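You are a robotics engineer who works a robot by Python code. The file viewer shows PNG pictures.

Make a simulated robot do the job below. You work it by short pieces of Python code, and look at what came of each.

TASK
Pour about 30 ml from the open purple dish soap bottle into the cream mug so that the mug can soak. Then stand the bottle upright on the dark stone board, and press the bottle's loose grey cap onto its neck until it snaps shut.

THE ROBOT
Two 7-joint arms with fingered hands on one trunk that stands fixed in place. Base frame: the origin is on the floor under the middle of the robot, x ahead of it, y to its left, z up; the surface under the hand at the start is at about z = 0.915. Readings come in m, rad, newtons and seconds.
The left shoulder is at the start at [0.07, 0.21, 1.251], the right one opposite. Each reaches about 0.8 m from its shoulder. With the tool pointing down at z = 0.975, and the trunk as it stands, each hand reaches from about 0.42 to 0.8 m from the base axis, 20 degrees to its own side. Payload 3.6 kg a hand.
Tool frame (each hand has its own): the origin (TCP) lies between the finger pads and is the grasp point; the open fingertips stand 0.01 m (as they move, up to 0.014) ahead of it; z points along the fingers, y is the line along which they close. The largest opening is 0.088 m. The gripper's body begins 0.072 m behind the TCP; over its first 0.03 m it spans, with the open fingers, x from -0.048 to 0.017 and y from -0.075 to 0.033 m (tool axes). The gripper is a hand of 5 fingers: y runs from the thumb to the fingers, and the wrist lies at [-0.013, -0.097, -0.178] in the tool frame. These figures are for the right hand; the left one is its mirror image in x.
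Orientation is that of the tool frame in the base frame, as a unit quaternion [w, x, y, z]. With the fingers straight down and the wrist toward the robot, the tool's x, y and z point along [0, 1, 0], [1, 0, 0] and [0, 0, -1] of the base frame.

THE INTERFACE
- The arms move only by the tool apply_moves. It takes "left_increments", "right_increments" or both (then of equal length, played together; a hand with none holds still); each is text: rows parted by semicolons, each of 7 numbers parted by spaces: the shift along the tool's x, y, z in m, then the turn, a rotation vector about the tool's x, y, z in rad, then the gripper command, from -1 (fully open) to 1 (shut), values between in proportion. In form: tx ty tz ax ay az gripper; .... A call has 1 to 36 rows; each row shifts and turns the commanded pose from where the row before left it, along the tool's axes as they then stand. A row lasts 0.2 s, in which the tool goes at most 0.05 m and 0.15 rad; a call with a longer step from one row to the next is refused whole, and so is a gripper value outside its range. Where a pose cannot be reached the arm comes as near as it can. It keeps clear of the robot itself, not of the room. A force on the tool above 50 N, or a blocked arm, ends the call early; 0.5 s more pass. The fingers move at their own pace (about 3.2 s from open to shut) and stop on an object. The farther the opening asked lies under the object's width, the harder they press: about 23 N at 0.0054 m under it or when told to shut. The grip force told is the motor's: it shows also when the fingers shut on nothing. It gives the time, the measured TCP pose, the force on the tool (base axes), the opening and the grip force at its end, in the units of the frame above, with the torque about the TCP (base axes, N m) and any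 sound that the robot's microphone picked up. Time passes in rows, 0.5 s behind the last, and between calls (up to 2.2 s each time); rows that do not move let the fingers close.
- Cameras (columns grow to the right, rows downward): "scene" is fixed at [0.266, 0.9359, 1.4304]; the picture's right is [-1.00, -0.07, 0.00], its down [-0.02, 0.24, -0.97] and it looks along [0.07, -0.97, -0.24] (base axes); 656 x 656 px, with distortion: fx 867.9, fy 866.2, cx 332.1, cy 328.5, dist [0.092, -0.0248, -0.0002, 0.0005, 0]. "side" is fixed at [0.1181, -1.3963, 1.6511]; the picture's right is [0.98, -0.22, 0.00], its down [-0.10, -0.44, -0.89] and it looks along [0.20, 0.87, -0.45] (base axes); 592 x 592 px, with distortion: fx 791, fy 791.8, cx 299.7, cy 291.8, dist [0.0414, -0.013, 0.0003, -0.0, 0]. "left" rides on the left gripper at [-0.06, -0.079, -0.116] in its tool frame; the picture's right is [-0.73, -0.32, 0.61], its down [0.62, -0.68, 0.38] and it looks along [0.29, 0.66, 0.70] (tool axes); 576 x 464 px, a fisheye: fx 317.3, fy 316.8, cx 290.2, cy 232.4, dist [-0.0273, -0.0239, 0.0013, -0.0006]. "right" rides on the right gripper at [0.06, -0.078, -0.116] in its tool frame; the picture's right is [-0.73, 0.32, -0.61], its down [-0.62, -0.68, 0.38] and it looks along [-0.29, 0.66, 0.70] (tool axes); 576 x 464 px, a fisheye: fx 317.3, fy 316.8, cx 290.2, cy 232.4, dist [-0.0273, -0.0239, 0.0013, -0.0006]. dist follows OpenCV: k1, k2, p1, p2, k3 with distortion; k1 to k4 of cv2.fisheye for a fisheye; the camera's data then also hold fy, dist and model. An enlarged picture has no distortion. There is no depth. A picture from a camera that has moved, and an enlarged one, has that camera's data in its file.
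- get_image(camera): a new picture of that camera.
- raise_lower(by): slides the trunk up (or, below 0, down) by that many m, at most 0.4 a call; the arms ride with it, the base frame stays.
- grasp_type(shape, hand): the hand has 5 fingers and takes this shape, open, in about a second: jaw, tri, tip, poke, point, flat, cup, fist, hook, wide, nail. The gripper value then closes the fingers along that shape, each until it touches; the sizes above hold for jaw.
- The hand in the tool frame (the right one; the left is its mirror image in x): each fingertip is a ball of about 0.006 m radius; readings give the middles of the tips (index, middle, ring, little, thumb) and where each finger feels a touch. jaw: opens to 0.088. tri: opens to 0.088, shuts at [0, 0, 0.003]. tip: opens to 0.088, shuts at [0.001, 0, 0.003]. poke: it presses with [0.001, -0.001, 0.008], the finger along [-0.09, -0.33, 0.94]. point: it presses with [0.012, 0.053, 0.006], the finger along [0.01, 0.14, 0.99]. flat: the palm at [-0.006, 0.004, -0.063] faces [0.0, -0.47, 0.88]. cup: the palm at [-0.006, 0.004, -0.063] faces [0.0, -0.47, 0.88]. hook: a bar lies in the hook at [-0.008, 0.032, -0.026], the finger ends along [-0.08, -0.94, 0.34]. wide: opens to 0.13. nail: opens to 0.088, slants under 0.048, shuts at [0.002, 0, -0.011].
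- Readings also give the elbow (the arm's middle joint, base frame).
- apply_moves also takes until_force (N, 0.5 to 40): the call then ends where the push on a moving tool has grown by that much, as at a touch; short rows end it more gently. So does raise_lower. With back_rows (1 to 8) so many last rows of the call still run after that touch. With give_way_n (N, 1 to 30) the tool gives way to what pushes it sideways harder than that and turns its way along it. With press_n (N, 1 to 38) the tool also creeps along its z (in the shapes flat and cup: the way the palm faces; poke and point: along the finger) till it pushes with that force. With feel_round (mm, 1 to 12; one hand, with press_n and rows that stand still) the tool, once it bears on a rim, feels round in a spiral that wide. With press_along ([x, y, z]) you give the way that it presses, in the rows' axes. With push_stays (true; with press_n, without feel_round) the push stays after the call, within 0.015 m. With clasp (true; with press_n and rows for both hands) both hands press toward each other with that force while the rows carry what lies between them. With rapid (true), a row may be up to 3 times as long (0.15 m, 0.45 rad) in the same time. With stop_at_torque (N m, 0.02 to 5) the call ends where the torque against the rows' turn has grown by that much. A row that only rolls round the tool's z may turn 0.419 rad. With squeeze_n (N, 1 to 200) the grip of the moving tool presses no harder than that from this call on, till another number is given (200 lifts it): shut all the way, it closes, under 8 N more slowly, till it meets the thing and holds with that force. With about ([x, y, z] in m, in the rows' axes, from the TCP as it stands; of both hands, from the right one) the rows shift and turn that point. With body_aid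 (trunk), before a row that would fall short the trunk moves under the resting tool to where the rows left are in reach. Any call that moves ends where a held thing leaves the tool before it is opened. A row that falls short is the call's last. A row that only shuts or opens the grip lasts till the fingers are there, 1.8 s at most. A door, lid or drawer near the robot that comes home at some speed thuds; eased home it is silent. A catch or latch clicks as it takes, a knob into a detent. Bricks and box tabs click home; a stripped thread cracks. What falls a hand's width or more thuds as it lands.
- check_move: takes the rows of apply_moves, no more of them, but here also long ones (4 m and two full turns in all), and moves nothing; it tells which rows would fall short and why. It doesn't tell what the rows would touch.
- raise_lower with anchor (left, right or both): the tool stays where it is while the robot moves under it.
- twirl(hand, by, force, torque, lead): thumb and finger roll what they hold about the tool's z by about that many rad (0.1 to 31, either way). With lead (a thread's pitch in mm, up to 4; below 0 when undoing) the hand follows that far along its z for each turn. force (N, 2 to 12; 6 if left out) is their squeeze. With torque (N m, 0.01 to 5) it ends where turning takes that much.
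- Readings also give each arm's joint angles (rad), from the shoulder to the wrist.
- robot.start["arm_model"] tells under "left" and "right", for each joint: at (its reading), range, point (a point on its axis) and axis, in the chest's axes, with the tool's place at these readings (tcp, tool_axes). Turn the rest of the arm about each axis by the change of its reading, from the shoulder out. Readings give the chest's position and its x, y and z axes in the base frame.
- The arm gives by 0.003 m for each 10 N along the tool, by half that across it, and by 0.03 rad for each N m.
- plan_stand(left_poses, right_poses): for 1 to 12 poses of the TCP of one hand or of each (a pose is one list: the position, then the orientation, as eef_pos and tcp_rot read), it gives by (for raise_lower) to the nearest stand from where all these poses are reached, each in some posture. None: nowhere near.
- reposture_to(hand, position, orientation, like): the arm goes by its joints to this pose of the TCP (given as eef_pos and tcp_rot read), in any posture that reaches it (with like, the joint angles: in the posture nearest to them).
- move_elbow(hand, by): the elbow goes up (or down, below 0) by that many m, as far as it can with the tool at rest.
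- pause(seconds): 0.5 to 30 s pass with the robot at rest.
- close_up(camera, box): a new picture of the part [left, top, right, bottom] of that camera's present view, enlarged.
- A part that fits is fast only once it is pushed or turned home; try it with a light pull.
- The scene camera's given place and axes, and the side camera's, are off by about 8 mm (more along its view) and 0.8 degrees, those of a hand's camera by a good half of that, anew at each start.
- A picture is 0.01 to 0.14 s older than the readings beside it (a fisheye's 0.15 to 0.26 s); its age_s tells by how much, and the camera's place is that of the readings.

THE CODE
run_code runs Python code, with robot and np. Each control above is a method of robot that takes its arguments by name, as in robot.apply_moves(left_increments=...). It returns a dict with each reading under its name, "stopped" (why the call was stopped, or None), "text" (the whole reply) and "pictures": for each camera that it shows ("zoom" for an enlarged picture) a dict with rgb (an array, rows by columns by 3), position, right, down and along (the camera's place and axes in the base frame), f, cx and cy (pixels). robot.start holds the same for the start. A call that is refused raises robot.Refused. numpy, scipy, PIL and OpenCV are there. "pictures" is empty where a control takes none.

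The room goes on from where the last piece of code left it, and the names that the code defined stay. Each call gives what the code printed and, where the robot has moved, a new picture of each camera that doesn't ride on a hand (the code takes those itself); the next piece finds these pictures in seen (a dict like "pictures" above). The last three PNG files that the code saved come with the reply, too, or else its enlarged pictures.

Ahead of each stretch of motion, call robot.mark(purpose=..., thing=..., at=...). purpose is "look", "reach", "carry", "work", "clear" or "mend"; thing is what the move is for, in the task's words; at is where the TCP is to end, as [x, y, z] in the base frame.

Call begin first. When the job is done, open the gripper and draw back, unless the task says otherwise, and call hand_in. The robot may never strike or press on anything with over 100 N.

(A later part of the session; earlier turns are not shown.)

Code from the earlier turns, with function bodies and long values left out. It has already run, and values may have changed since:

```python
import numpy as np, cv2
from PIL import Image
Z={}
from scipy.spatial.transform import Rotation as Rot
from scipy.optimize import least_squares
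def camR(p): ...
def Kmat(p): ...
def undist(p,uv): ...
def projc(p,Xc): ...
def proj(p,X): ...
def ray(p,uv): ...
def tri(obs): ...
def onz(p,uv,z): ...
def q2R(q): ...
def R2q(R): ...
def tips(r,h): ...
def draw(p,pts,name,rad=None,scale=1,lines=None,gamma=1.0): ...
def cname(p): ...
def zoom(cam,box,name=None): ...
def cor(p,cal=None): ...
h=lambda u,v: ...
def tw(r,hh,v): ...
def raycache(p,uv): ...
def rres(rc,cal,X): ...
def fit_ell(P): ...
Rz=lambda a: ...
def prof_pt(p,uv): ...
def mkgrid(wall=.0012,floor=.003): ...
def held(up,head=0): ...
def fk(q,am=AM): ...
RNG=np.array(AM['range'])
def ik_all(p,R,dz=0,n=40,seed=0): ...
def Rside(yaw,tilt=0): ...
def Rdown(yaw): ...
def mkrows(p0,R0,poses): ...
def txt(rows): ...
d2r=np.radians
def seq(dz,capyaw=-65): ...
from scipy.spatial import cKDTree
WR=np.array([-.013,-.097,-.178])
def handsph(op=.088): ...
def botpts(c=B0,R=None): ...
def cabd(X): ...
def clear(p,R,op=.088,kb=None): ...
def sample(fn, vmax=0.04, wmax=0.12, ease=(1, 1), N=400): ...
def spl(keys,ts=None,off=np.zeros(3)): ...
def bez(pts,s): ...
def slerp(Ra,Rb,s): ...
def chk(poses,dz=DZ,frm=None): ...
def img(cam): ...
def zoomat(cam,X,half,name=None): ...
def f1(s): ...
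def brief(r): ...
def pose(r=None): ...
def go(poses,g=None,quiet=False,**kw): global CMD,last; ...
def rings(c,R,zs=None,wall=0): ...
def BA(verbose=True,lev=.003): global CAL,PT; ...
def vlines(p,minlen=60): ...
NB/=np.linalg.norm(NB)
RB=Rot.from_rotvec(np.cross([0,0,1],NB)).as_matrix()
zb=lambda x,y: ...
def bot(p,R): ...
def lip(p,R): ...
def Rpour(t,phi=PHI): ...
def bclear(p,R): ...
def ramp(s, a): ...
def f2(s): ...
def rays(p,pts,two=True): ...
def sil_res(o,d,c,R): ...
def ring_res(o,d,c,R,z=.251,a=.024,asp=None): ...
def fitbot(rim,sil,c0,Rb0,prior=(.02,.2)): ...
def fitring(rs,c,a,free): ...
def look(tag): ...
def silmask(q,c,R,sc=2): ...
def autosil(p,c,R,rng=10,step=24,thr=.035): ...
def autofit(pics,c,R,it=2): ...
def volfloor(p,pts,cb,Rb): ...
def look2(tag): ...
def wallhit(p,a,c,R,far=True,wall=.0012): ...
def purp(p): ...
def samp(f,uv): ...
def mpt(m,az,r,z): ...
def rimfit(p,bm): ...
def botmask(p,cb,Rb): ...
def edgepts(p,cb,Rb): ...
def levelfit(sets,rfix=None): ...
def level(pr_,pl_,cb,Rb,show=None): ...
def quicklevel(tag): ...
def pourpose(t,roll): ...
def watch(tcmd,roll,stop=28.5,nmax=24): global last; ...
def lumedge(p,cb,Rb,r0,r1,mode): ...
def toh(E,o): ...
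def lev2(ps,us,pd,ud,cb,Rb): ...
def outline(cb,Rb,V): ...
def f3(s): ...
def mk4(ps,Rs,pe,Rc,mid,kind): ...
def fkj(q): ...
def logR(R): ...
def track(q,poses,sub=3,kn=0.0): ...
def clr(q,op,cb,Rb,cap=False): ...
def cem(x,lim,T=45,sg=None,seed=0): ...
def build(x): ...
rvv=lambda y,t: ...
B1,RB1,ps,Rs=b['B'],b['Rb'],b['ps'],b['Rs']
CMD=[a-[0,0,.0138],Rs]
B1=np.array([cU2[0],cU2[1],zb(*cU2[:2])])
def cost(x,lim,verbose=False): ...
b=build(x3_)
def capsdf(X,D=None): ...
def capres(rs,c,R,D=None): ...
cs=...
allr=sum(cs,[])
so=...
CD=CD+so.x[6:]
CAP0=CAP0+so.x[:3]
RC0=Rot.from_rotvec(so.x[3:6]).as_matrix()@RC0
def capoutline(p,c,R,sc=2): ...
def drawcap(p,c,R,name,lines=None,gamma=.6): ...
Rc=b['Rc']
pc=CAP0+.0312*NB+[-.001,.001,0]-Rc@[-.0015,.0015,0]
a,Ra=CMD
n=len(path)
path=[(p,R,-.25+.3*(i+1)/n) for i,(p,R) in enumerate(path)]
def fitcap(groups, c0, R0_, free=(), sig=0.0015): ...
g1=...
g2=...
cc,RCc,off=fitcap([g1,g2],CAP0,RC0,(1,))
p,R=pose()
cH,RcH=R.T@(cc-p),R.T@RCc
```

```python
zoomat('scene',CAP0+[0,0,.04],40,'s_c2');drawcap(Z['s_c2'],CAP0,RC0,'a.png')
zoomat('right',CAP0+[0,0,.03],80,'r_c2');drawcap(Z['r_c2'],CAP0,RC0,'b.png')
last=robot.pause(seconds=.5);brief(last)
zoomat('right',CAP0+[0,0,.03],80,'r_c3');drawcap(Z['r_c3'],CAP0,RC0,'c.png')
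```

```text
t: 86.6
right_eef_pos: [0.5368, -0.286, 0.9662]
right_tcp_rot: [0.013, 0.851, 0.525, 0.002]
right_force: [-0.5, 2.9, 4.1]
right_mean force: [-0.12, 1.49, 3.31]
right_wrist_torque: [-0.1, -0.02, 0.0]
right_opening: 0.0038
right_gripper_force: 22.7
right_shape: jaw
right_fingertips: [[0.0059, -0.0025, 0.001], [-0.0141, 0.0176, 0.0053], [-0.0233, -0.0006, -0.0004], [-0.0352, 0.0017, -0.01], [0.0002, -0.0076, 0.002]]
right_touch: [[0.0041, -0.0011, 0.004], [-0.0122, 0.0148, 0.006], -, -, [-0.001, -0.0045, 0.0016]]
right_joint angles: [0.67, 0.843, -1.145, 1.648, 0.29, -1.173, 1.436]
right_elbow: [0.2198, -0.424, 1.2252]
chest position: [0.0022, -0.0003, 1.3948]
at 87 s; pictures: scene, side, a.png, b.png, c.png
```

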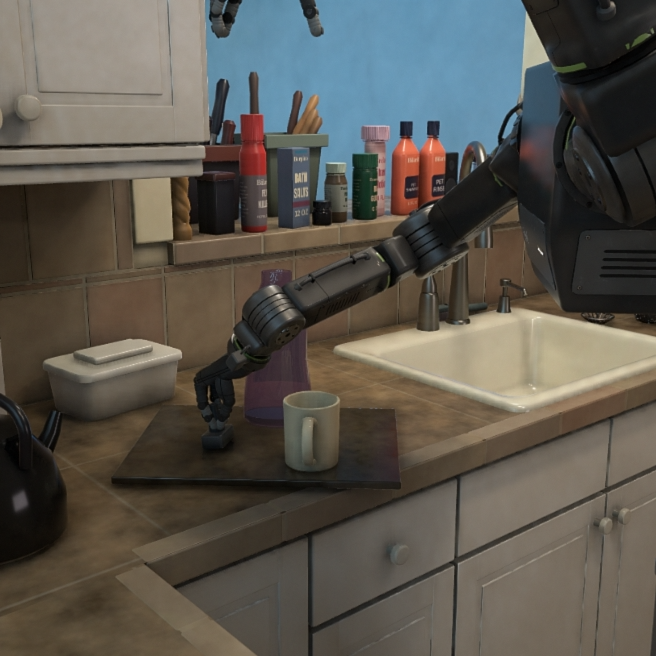

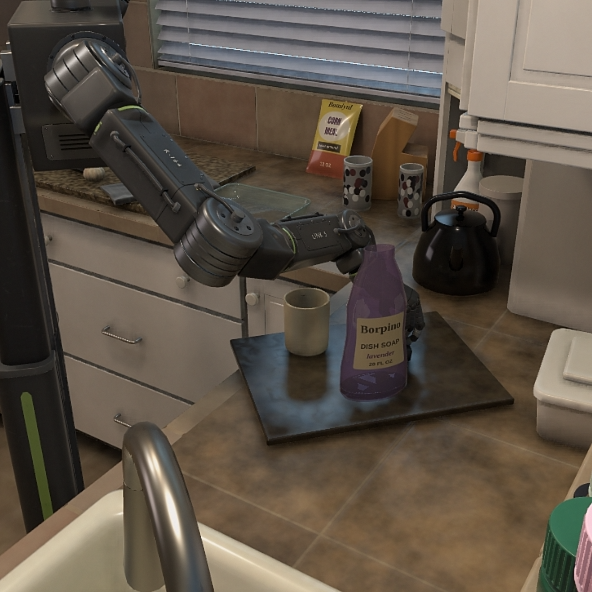

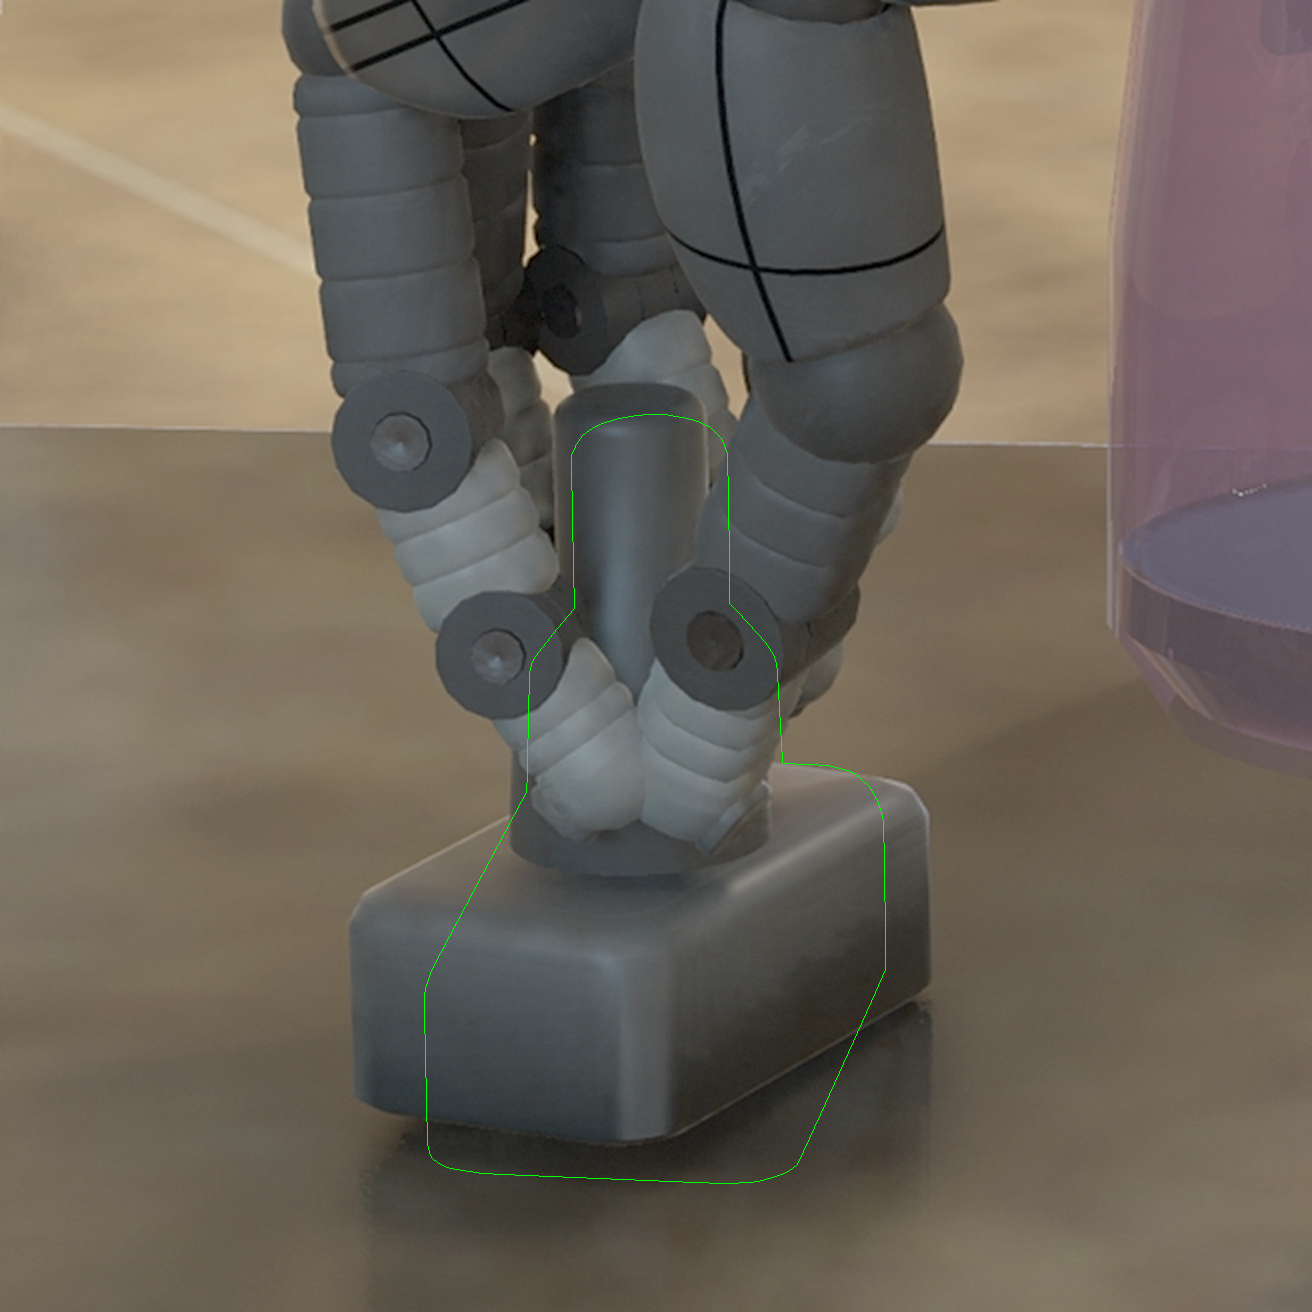

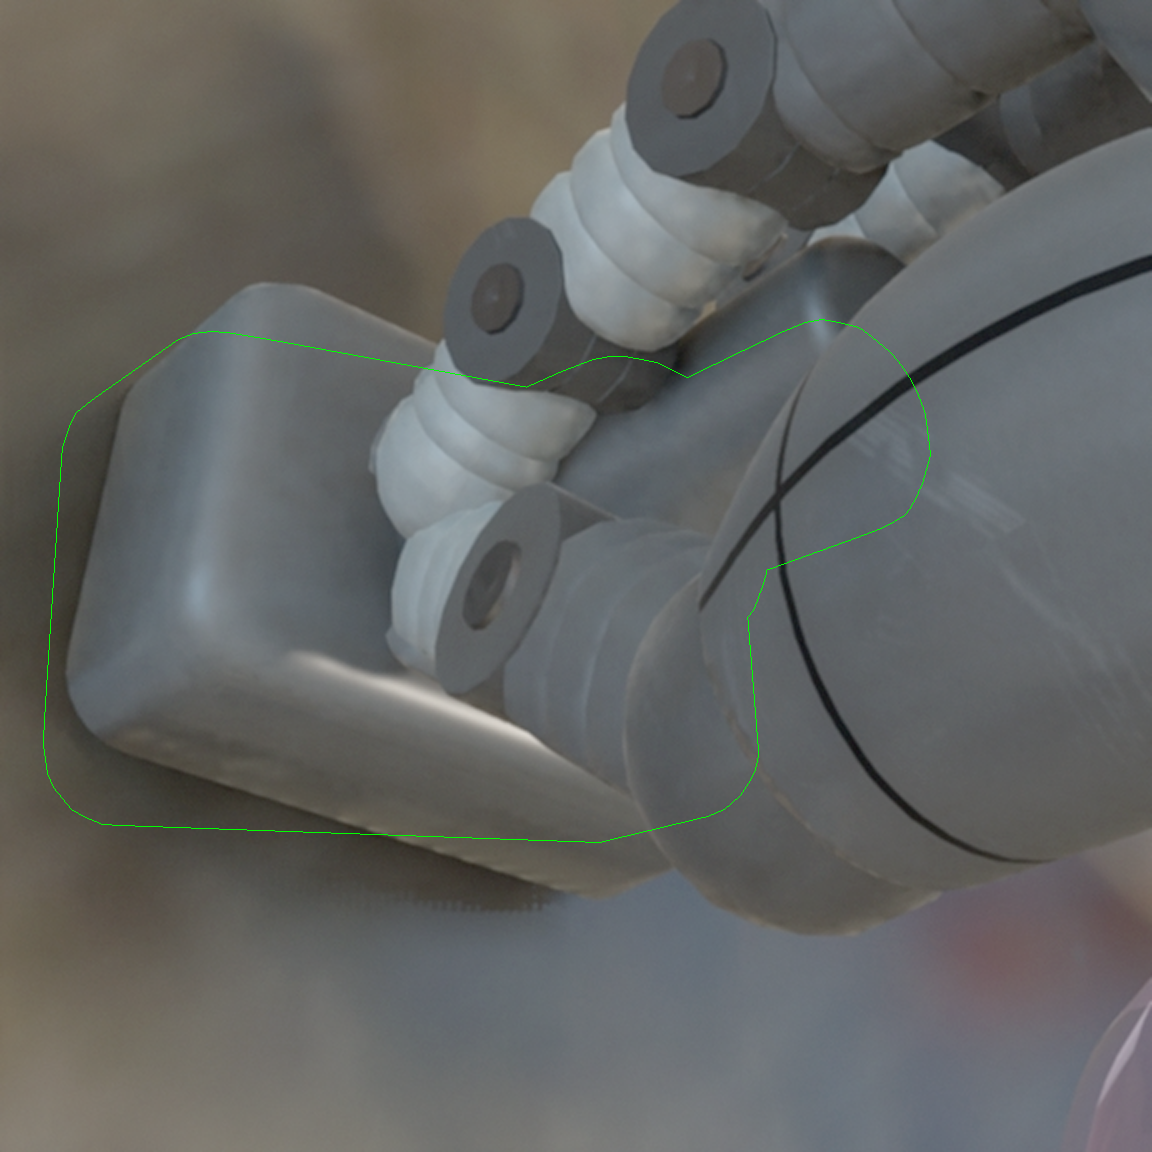

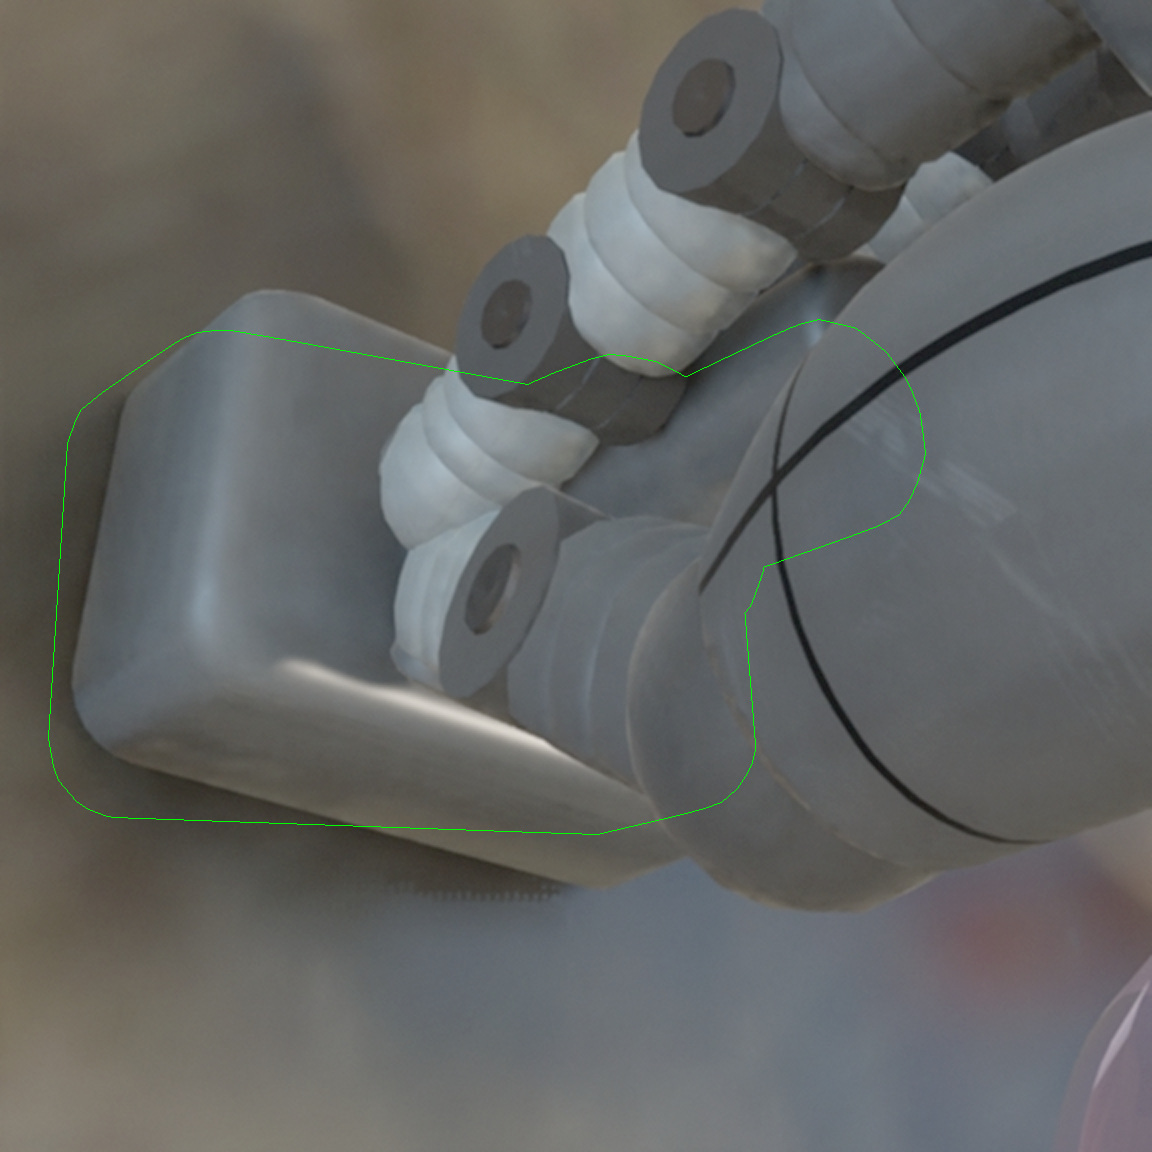

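```python
robot.mark(purpose='mend',thing='grey cap',at=[float(v) for v in pc])
r=go([(pc,Rc,-.25)])
zoomat('scene',CAP0+[0,0,.04],40,'s_c4');drawcap(Z['s_c4'],CAP0,RC0,'a.png')
zoomat('right',CAP0+[0,0,.03],80,'r_c4');drawcap(Z['r_c4'],CAP0,RC0,'b.png')
```

```text
t: 88.4
right_eef_pos: [0.5371, -0.2863, 0.965]
right_tcp_rot: [0.012, 0.851, 0.525, 0.002]
right_force: [0.1, 0.2, 0.1]
right_mean force: [-0.68, 0.53, 1.77]
right_wrist_torque: [-0.03, 0.02, -0.05]
right_opening: 0.0557
right_gripper_force: 0.1
right_shape: jaw
right_fingertips: [[0.0056, 0.0339, 0.0041], [-0.0089, 0.0344, 0.003], [-0.0224, 0.0344, 0.0002], [-0.0358, 0.0332, -0.0112], [0.0004, -0.0337, 0.0024]]
right_joint angles: [0.668, 0.845, -1.145, 1.648, 0.291, -1.171, 1.436]
right_elbow: [0.2198, -0.424, 1.2252]
right joints allow a turn about the tool's z of: [0.349, -0.873]
chest position: [0.0019, -0.0016, 1.3964]
stopped None err mm [1.8 0.5 1.2] deg [-0.08 -0.3   0.05]
at 88 s; pictures: scene, side, a.png, b.png
```

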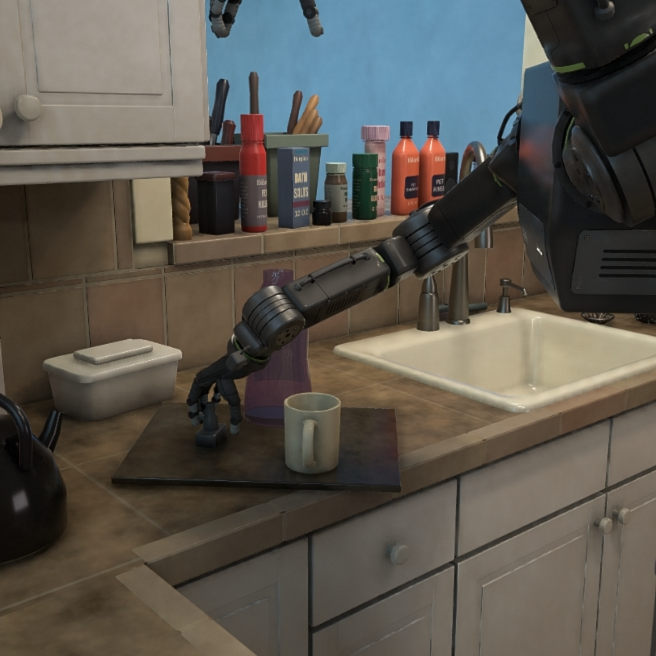

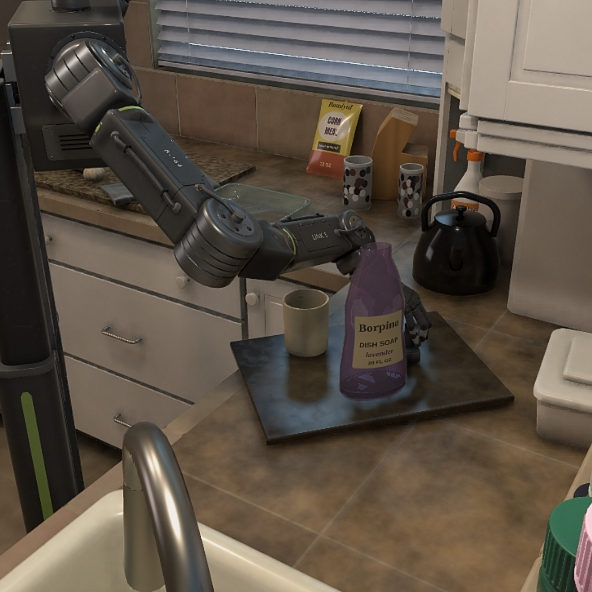

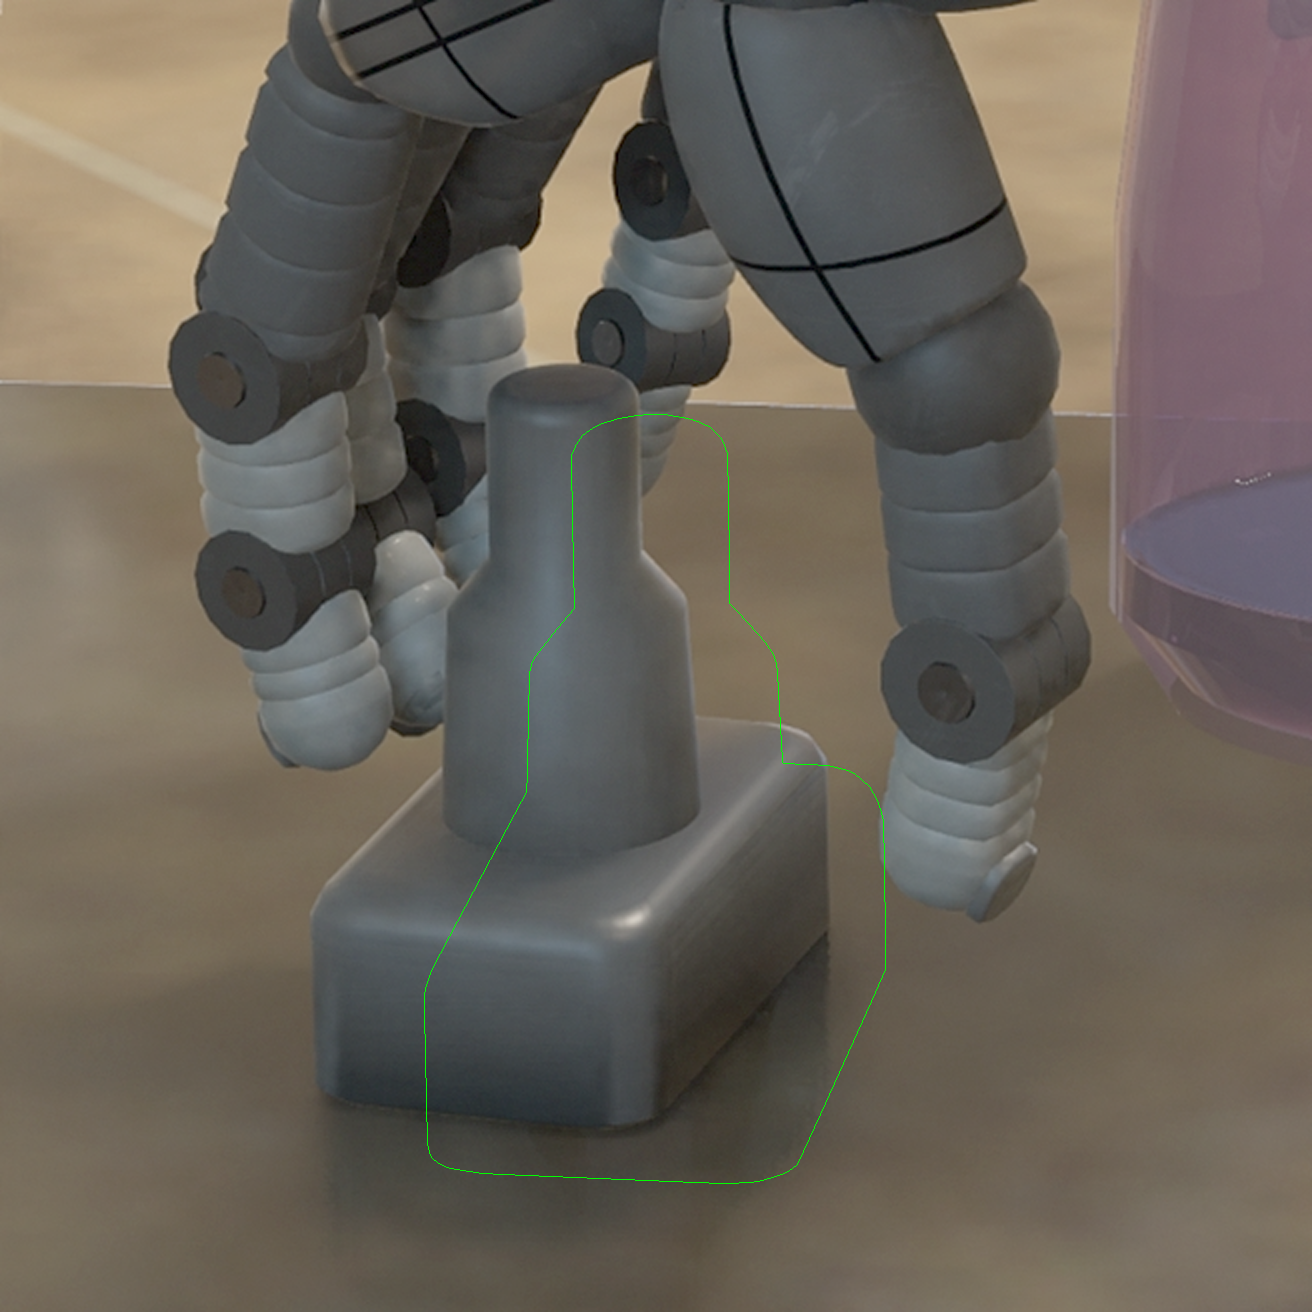

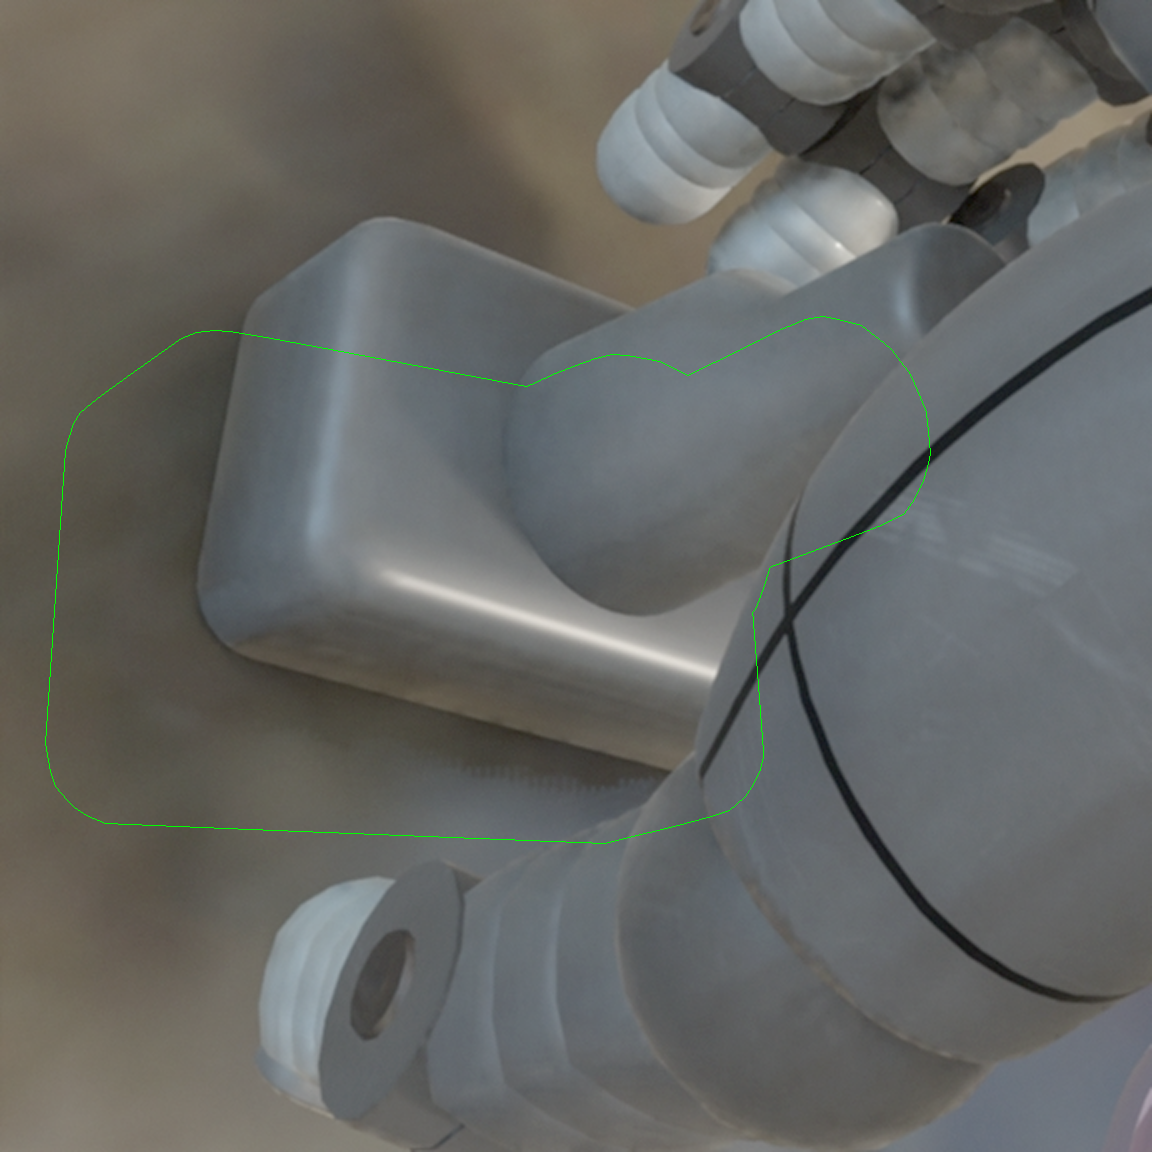

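```python
g1=rays(Z['s_c4'],[(563,363),(487,420),(490,540),(448,608),(443,750),(638,410),(642,530),(685,598),(694,700),(380,828),(311,918),(314,1040),(330,1098),(460,1116),(610,1128),(660,1115),(750,1017),(828,930),(828,820),(810,738),(750,721)])
g2=rays(Z['r_c4'],[(198,595),(220,455),(246,315),(310,257),(388,217),(500,253),(600,294),(235,651),(400,697),(600,752),(690,287),(850,261),(935,222)])
cc,RCc,off=fitcap([g1,g2],CAP0+[.01,-.012,0],RB@Rz(d2r(80)),(1,))
print(cc,zb(*cc[:2]),np.degrees(Rot.from_matrix(RB.T@RCc).as_rotvec()))
cy=np.arctan2(*(RB.T@RCc)[[1,0],0]);print(np.degrees(cy))
KB=cKDTree(botpts(B1,RB1))
Rc2=RB@Rdown(cy-np.pi/2);pc2=cc+.5*off+.0135*NB-Rc2@[-.004,0,0]+[-.0013,0,-.001];print(pc2)
Q,E=track(last['right_joint angles'],[(pc2+.02*NB,Rc2),(pc2,Rc2)],3,.1);print(Q,[clr(q,.055,B1,RB1) for q in Q],clear(pc2,Rc2,.055))
```

```text
res [ 0.1 -0.1 -0.1 -0.   0.  -0.1  0.   0.   0.   0.5  0.  -0.2  0.   0.1 -0.1 -0.1  0.   0.1 -0.1 -0.  -0.2 -0.   0.   0.1 -0.1 -0.1  0.1  0.1  0.
 -0.   0.1 -0.2  0.2  0. ] off [-0.001  -0.0003  0.0004] sd [0.0004 0.0015 0.0006] [0.2693 0.1781 0.311 ]
[ 0.5481 -0.3028  0.933 ] 0.9319426926209999 [-0.4623  0.0167 82.2517]
82.25134574743608
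[ 0.5467 -0.2988  0.9456]
[[ 0.7199  0.9194 -1.2019  1.5807  0.4475 -0.8597  1.0976]
 [ 0.6979  0.8873 -1.2095  1.5196  0.4166 -0.8164  1.1085]] [array([0.0149, 0.0497, 0.1907, 0.2236]), array([0.0122, 0.0337, 0.2053, 0.2168])] [0.02   0.0337 0.0062 0.2058]
at 88 s; pictures: none, as the robot has not moved
```

```python
Rc2=RB@Rdown(d2r(-10))@Rot.from_rotvec([0,d2r(-3),0]).as_matrix();print(Rc2@WR,RB@Rdown(d2r(-10))@WR)
cb_=np.array([cc[0],cc[1],.9325])
pc2=cb_+[-.0016,0,-.0008]+.013*NB-Rc2@[-.004,-.001,0];print(pc2)
Q,E=track(last['right_joint angles'],[(pc2+.02*NB,Rc2),(pc2,Rc2)],3,.1);cl=[clr(q,.055,B1,RB1) for q in Q];print(cl)
a,Ra=CMD
path=sample(lambda s:(bez([a,pc2+.02*NB,pc2+.012*NB,pc2],s),slerp(Ra,Rc2,bez([0,.7,1,1],s))),.008,.08)
def tipclear(p,R): 
    T=p+np.array(last['right_fingertips'])@R.T;return capsdf((T-cc)@RCc).min()-.0065
print(np.round([tipclear(*k) for k in path],4))
if cl[1][0]>.02 and min(tipclear(*k) for k in path)>.003:
    robot.mark(purpose='mend',thing='grey cap',at=[float(v) for v in pc2])
    r=go([(p,R,-.25) for p,R in path]+[(pc2,Rc2,1)])
    zoomat('scene',cc+[0,0,.035],40,'s_c5');drawcap(Z['s_c5'],cc,RCc,'a.png')
    zoomat('right',cc+[0,0,.02],90,'r_c5');drawcap(Z['r_c5'],cc,RCc,'b.png')
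```

```text
[-0.0981  0.0162  0.1771] [-0.0997  0.007   0.1768]
[ 0.548  -0.2988  0.9444]
[array([0.0243, 0.05  , 0.1958, 0.217 ]), array([0.0221, 0.0355, 0.2088, 0.2102])]
[0.0007 0.0048 0.0076 0.0095 0.0098 0.0096 0.0096]
at 88 s; pictures: none, as the robot has not moved
```

```python
print(tipclear(*CMD))
robot.mark(purpose='mend',thing='grey cap',at=[float(v) for v in pc2])
r=go([(p,R,-.25) for p,R in path]+[(pc2,Rc2,1)])
zoomat('scene',cc+[0,0,.035],40,'s_c5');drawcap(Z['s_c5'],cc,RCc,'a.png')
zoomat('right',cc+[0,0,.02],90,'r_c5');drawcap(Z['r_c5'],cc,RCc,'b.png')
```

```text
-0.001533066886606105
t: 92.2
right_eef_pos: [0.5488, -0.3005, 0.9458]
right_tcp_rot: [0.028, 0.767, 0.64, -0.02]
right_force: [-0.6, 0.7, 0.1]
right_wrist_torque: [0.02, -0.02, -0.02]
right_opening: 0.0238
right_gripper_force: 23.3
right_shape: jaw
right_fingertips: [[0.005, 0.0189, 0.0044], [-0.0083, 0.019, 0.0027], [-0.0237, 0.0188, 0.0004], [-0.0358, 0.0135, -0.0102], [0.0013, -0.0205, 0.0018]]
right_touch: [[0.0047, 0.0169, 0.0032], [-0.0087, 0.0152, 0.0034], [-0.0229, 0.0155, 0.0], -, [0.0007, -0.0176, 0.0022]]
right_joint angles: [0.695, 0.867, -1.197, 1.534, 0.356, -0.908, 1.148]
right_elbow: [0.219, -0.4279, 1.2336]
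right joints allow a turn about the tool's z of: [0.698, -0.524]
chest position: [0.002, -0.0017, 1.3964]
stopped None err mm [ 0.8 -1.7  1.4] deg [-0.01 -0.22 -0.29]
at 92 s; pictures: scene, side, a.png, b.png
```

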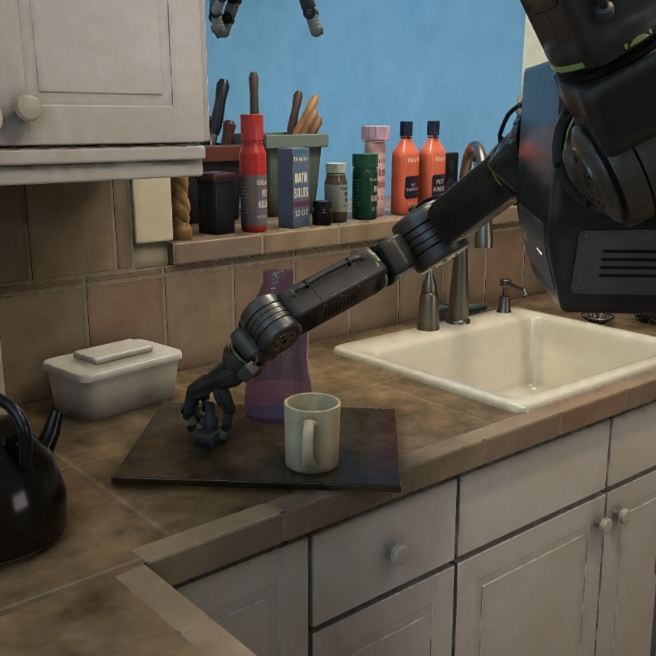

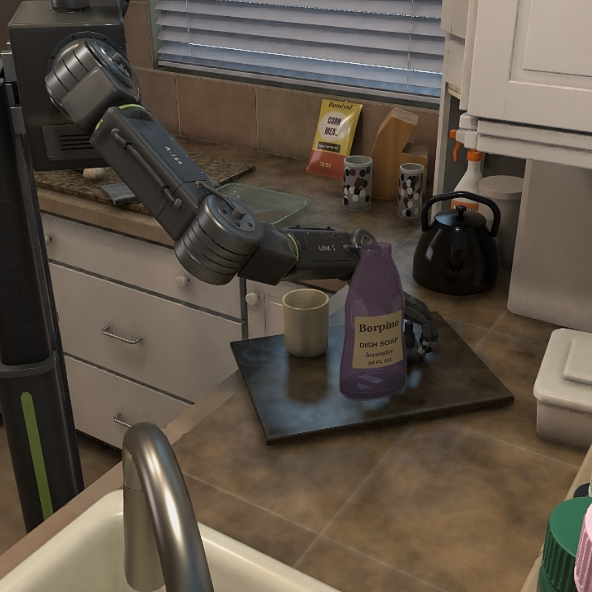

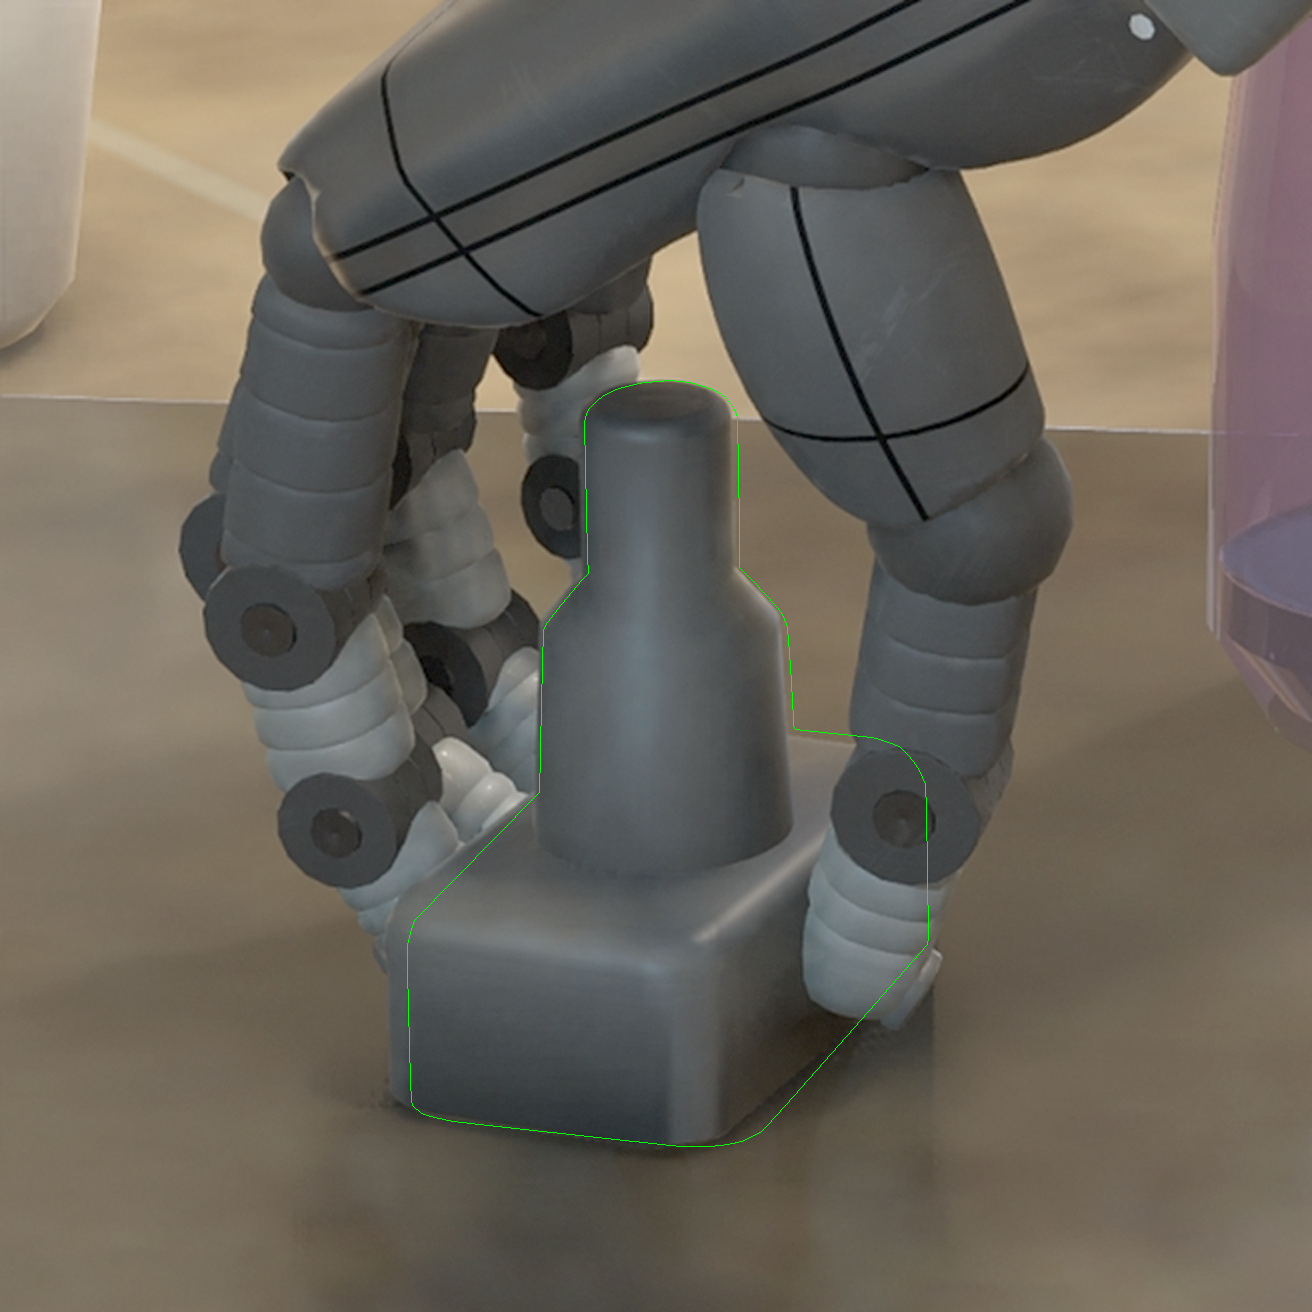

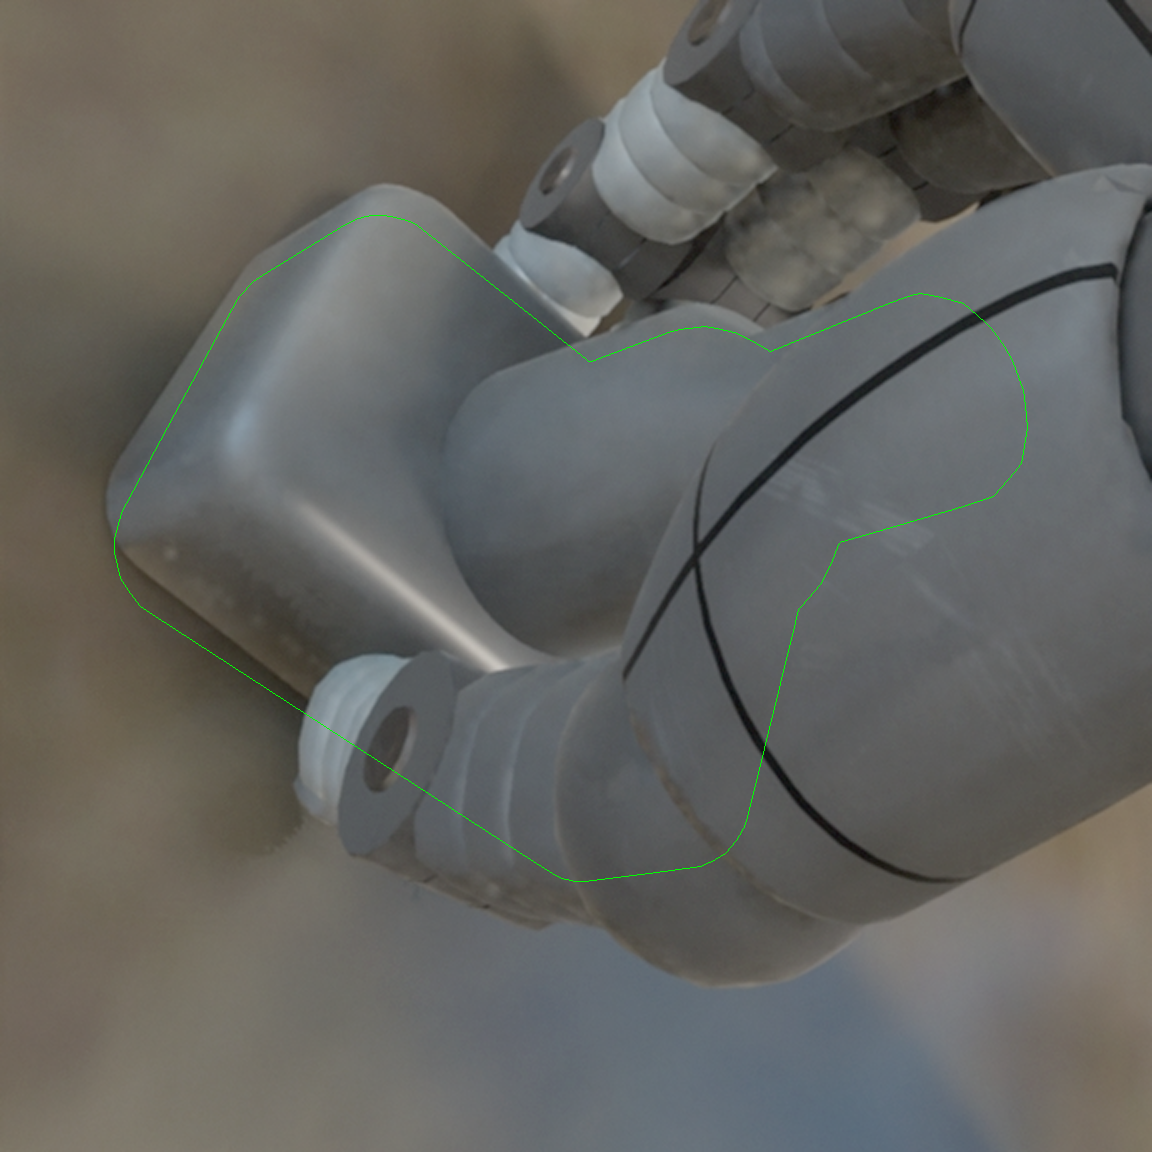

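```python
g1=rays(Z['s_c5'],[(660,381),(581,450),(583,540),(732,440),(736,550),(780,620),(788,720),(540,630),(537,760),(470,852),(388,940),(390,1040),(400,1103),(530,1129),(690,1146),(735,1136),(800,1080),(820,738)])
g2=rays(Z['r_c5'],[(106,500),(175,372),(245,265),(310,220),(385,183),(470,225),(550,300),(125,552),(210,622),(295,690),(695,301),(810,311)])
cc,RCc,off=fitcap([g1,g2],cc,RCc,(1,));print(cc,np.degrees(Rot.from_matrix(RB.T@RCc).as_euler('zyx')))
p,R=pose();cH,RcH=R.T@(cc+.5*off-p),R.T@RCc;print(cH,RcH)
zoom('side',[285,233,460,408],'d_b5');zoom('scene',[195,260,370,435],'s_b5');cU3,RU3=autofit([Z['s_b5'],Z['d_b5']],B1,RB1);print(cU3-B1,np.degrees(Rot.from_matrix(RU3@RB1.T).as_rotvec()),cU3+.251*RU3[:,2],B1+.251*NB)
N1=B1+.251*NB
zoomat('scene',N1-[0,0,.005],26,'s_n5');zoomat('side',N1-[0,0,.005],26,'d_n5');zoomat('left',N1,30,'l_n5')
for nm,f in(('s_n5','a'),('d_n5','b'),('l_n5','c')): draw(cor(Z[nm]),None,f+'.png',None,2,rings(B1,RB1,[.251]),gamma=.6)
def handfor(c,Rcap):
    R=Rcap@RcH.T;return c-R@cH,R
RCn=RB1@Rz(np.pi);ph,Rn=handfor(N1+.012*NB,RCn);print(ph,Rn)
qn=last['right_joint angles'];a,Ra=CMD
for c1_,c2_,k in(([.545,-.28,1.08],[.47,-.27,1.29],.5),([.545,-.28,1.08],[.48,-.28,1.29],.3),([.54,-.28,1.08],[.46,-.28,1.29],.7)):
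    f5=lambda s:(bez([a,c1_,c2_,ph+.05*NB,ph],s),slerp(Ra,Rn,bez([0,-.05,k,1,1],s)))
    path5=sample(f5,.028,.12);Q,E=track(qn,path5+[(ph-.03*NB,Rn)],3,.1)
    def capb(p,R):
        g=np.array([[x,y,0] for x in(-.028,0,.028) for y in(-.017,0,.017)])@(R@RcH).T+p+R@cH;return KB.query(g)[0].min()
    print(len(path5),E.max(),np.minimum(Q-RNG[:,0],RNG[:,1]-Q).min(),Q[-2],np.min([clr(q,.02,B1,RB1) for q in Q[:-3]],axis=0),np.round([capb(*k_) for k_ in path5],3),chk(path5+[(ph-.035*NB,Rn)],0,CMD))
```

```text
res [ 0.  -0.1 -0.1 -0.1  0.  -0.1 -0.  -0.  -0.  -0.1  0.1  0.1 -0.1 -0.  -0.1  0.1  0.2  0.  -0.   0.1  0.1 -0.1 -0.2  0.2  0.1 -0.   0.   0.1 -0.
  0.1] off [ 0.0003 -0.0003  0.0017] sd [0.0002 0.0008 0.0003] [0.2708 0.2935 0.7082]
[ 0.5477 -0.2999  0.9338] [77.7661 -0.0652  0.204 ]
[ 0.001  -0.0012  0.011 ] [[ 0.9979  0.0337 -0.0556]
 [ 0.0339 -0.9994  0.0032]
 [-0.0555 -0.0051 -0.9984]]
n 97 med res mm 0.38 tilt 1.54
[-0.0001 -0.001  -0.0001] [-0.4321 -0.0201  1.4367] [ 0.4543 -0.3874  1.1833] [ 0.4546 -0.3883  1.1835]
[ 0.4546 -0.3867  1.2065] [[-0.9937 -0.0912  0.0659]
 [-0.092   0.9957 -0.0086]
 [-0.0648 -0.0146 -0.9978]]
21 1.267036965477512e-06 0.003960171284244529 [ 1.8266  1.3125 -1.9252  1.4969  2.2809 -1.3923 -1.6068] [0.0244 0.0425 0.0621 0.2127] [0.056 0.057 0.059 0.06  0.061 0.057 0.053 0.052 0.05  0.049 0.045 0.041 0.04  0.041 0.043 0.045 0.044 0.043 0.035 0.022 0.013] every row is in reach
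22 1.3147892043712763e-06 0.0031535870498058394 [ 1.811   1.314  -1.9054  1.4969  2.2759 -1.3956 -1.6039] [0.0244 0.0425 0.0631 0.2126] [0.056 0.057 0.059 0.06  0.06  0.057 0.052 0.05  0.048 0.046 0.041 0.037 0.037 0.039 0.042 0.044 0.044 0.044 0.041 0.034 0.022 0.013] every row is in reach
21 1.171237485865146e-06 0.00417458898252554 [ 1.8254  1.3126 -1.9238  1.4969  2.2806 -1.3925 -1.6066] [0.0243 0.042  0.0613 0.2128] [0.056 0.057 0.057 0.058 0.058 0.054 0.05  0.048 0.047 0.046 0.045 0.041 0.038 0.038 0.041 0.043 0.044 0.044 0.037 0.021 0.013] every row is in reach
at 92 s; pictures: scene, side, a.png, b.png, c.png
```

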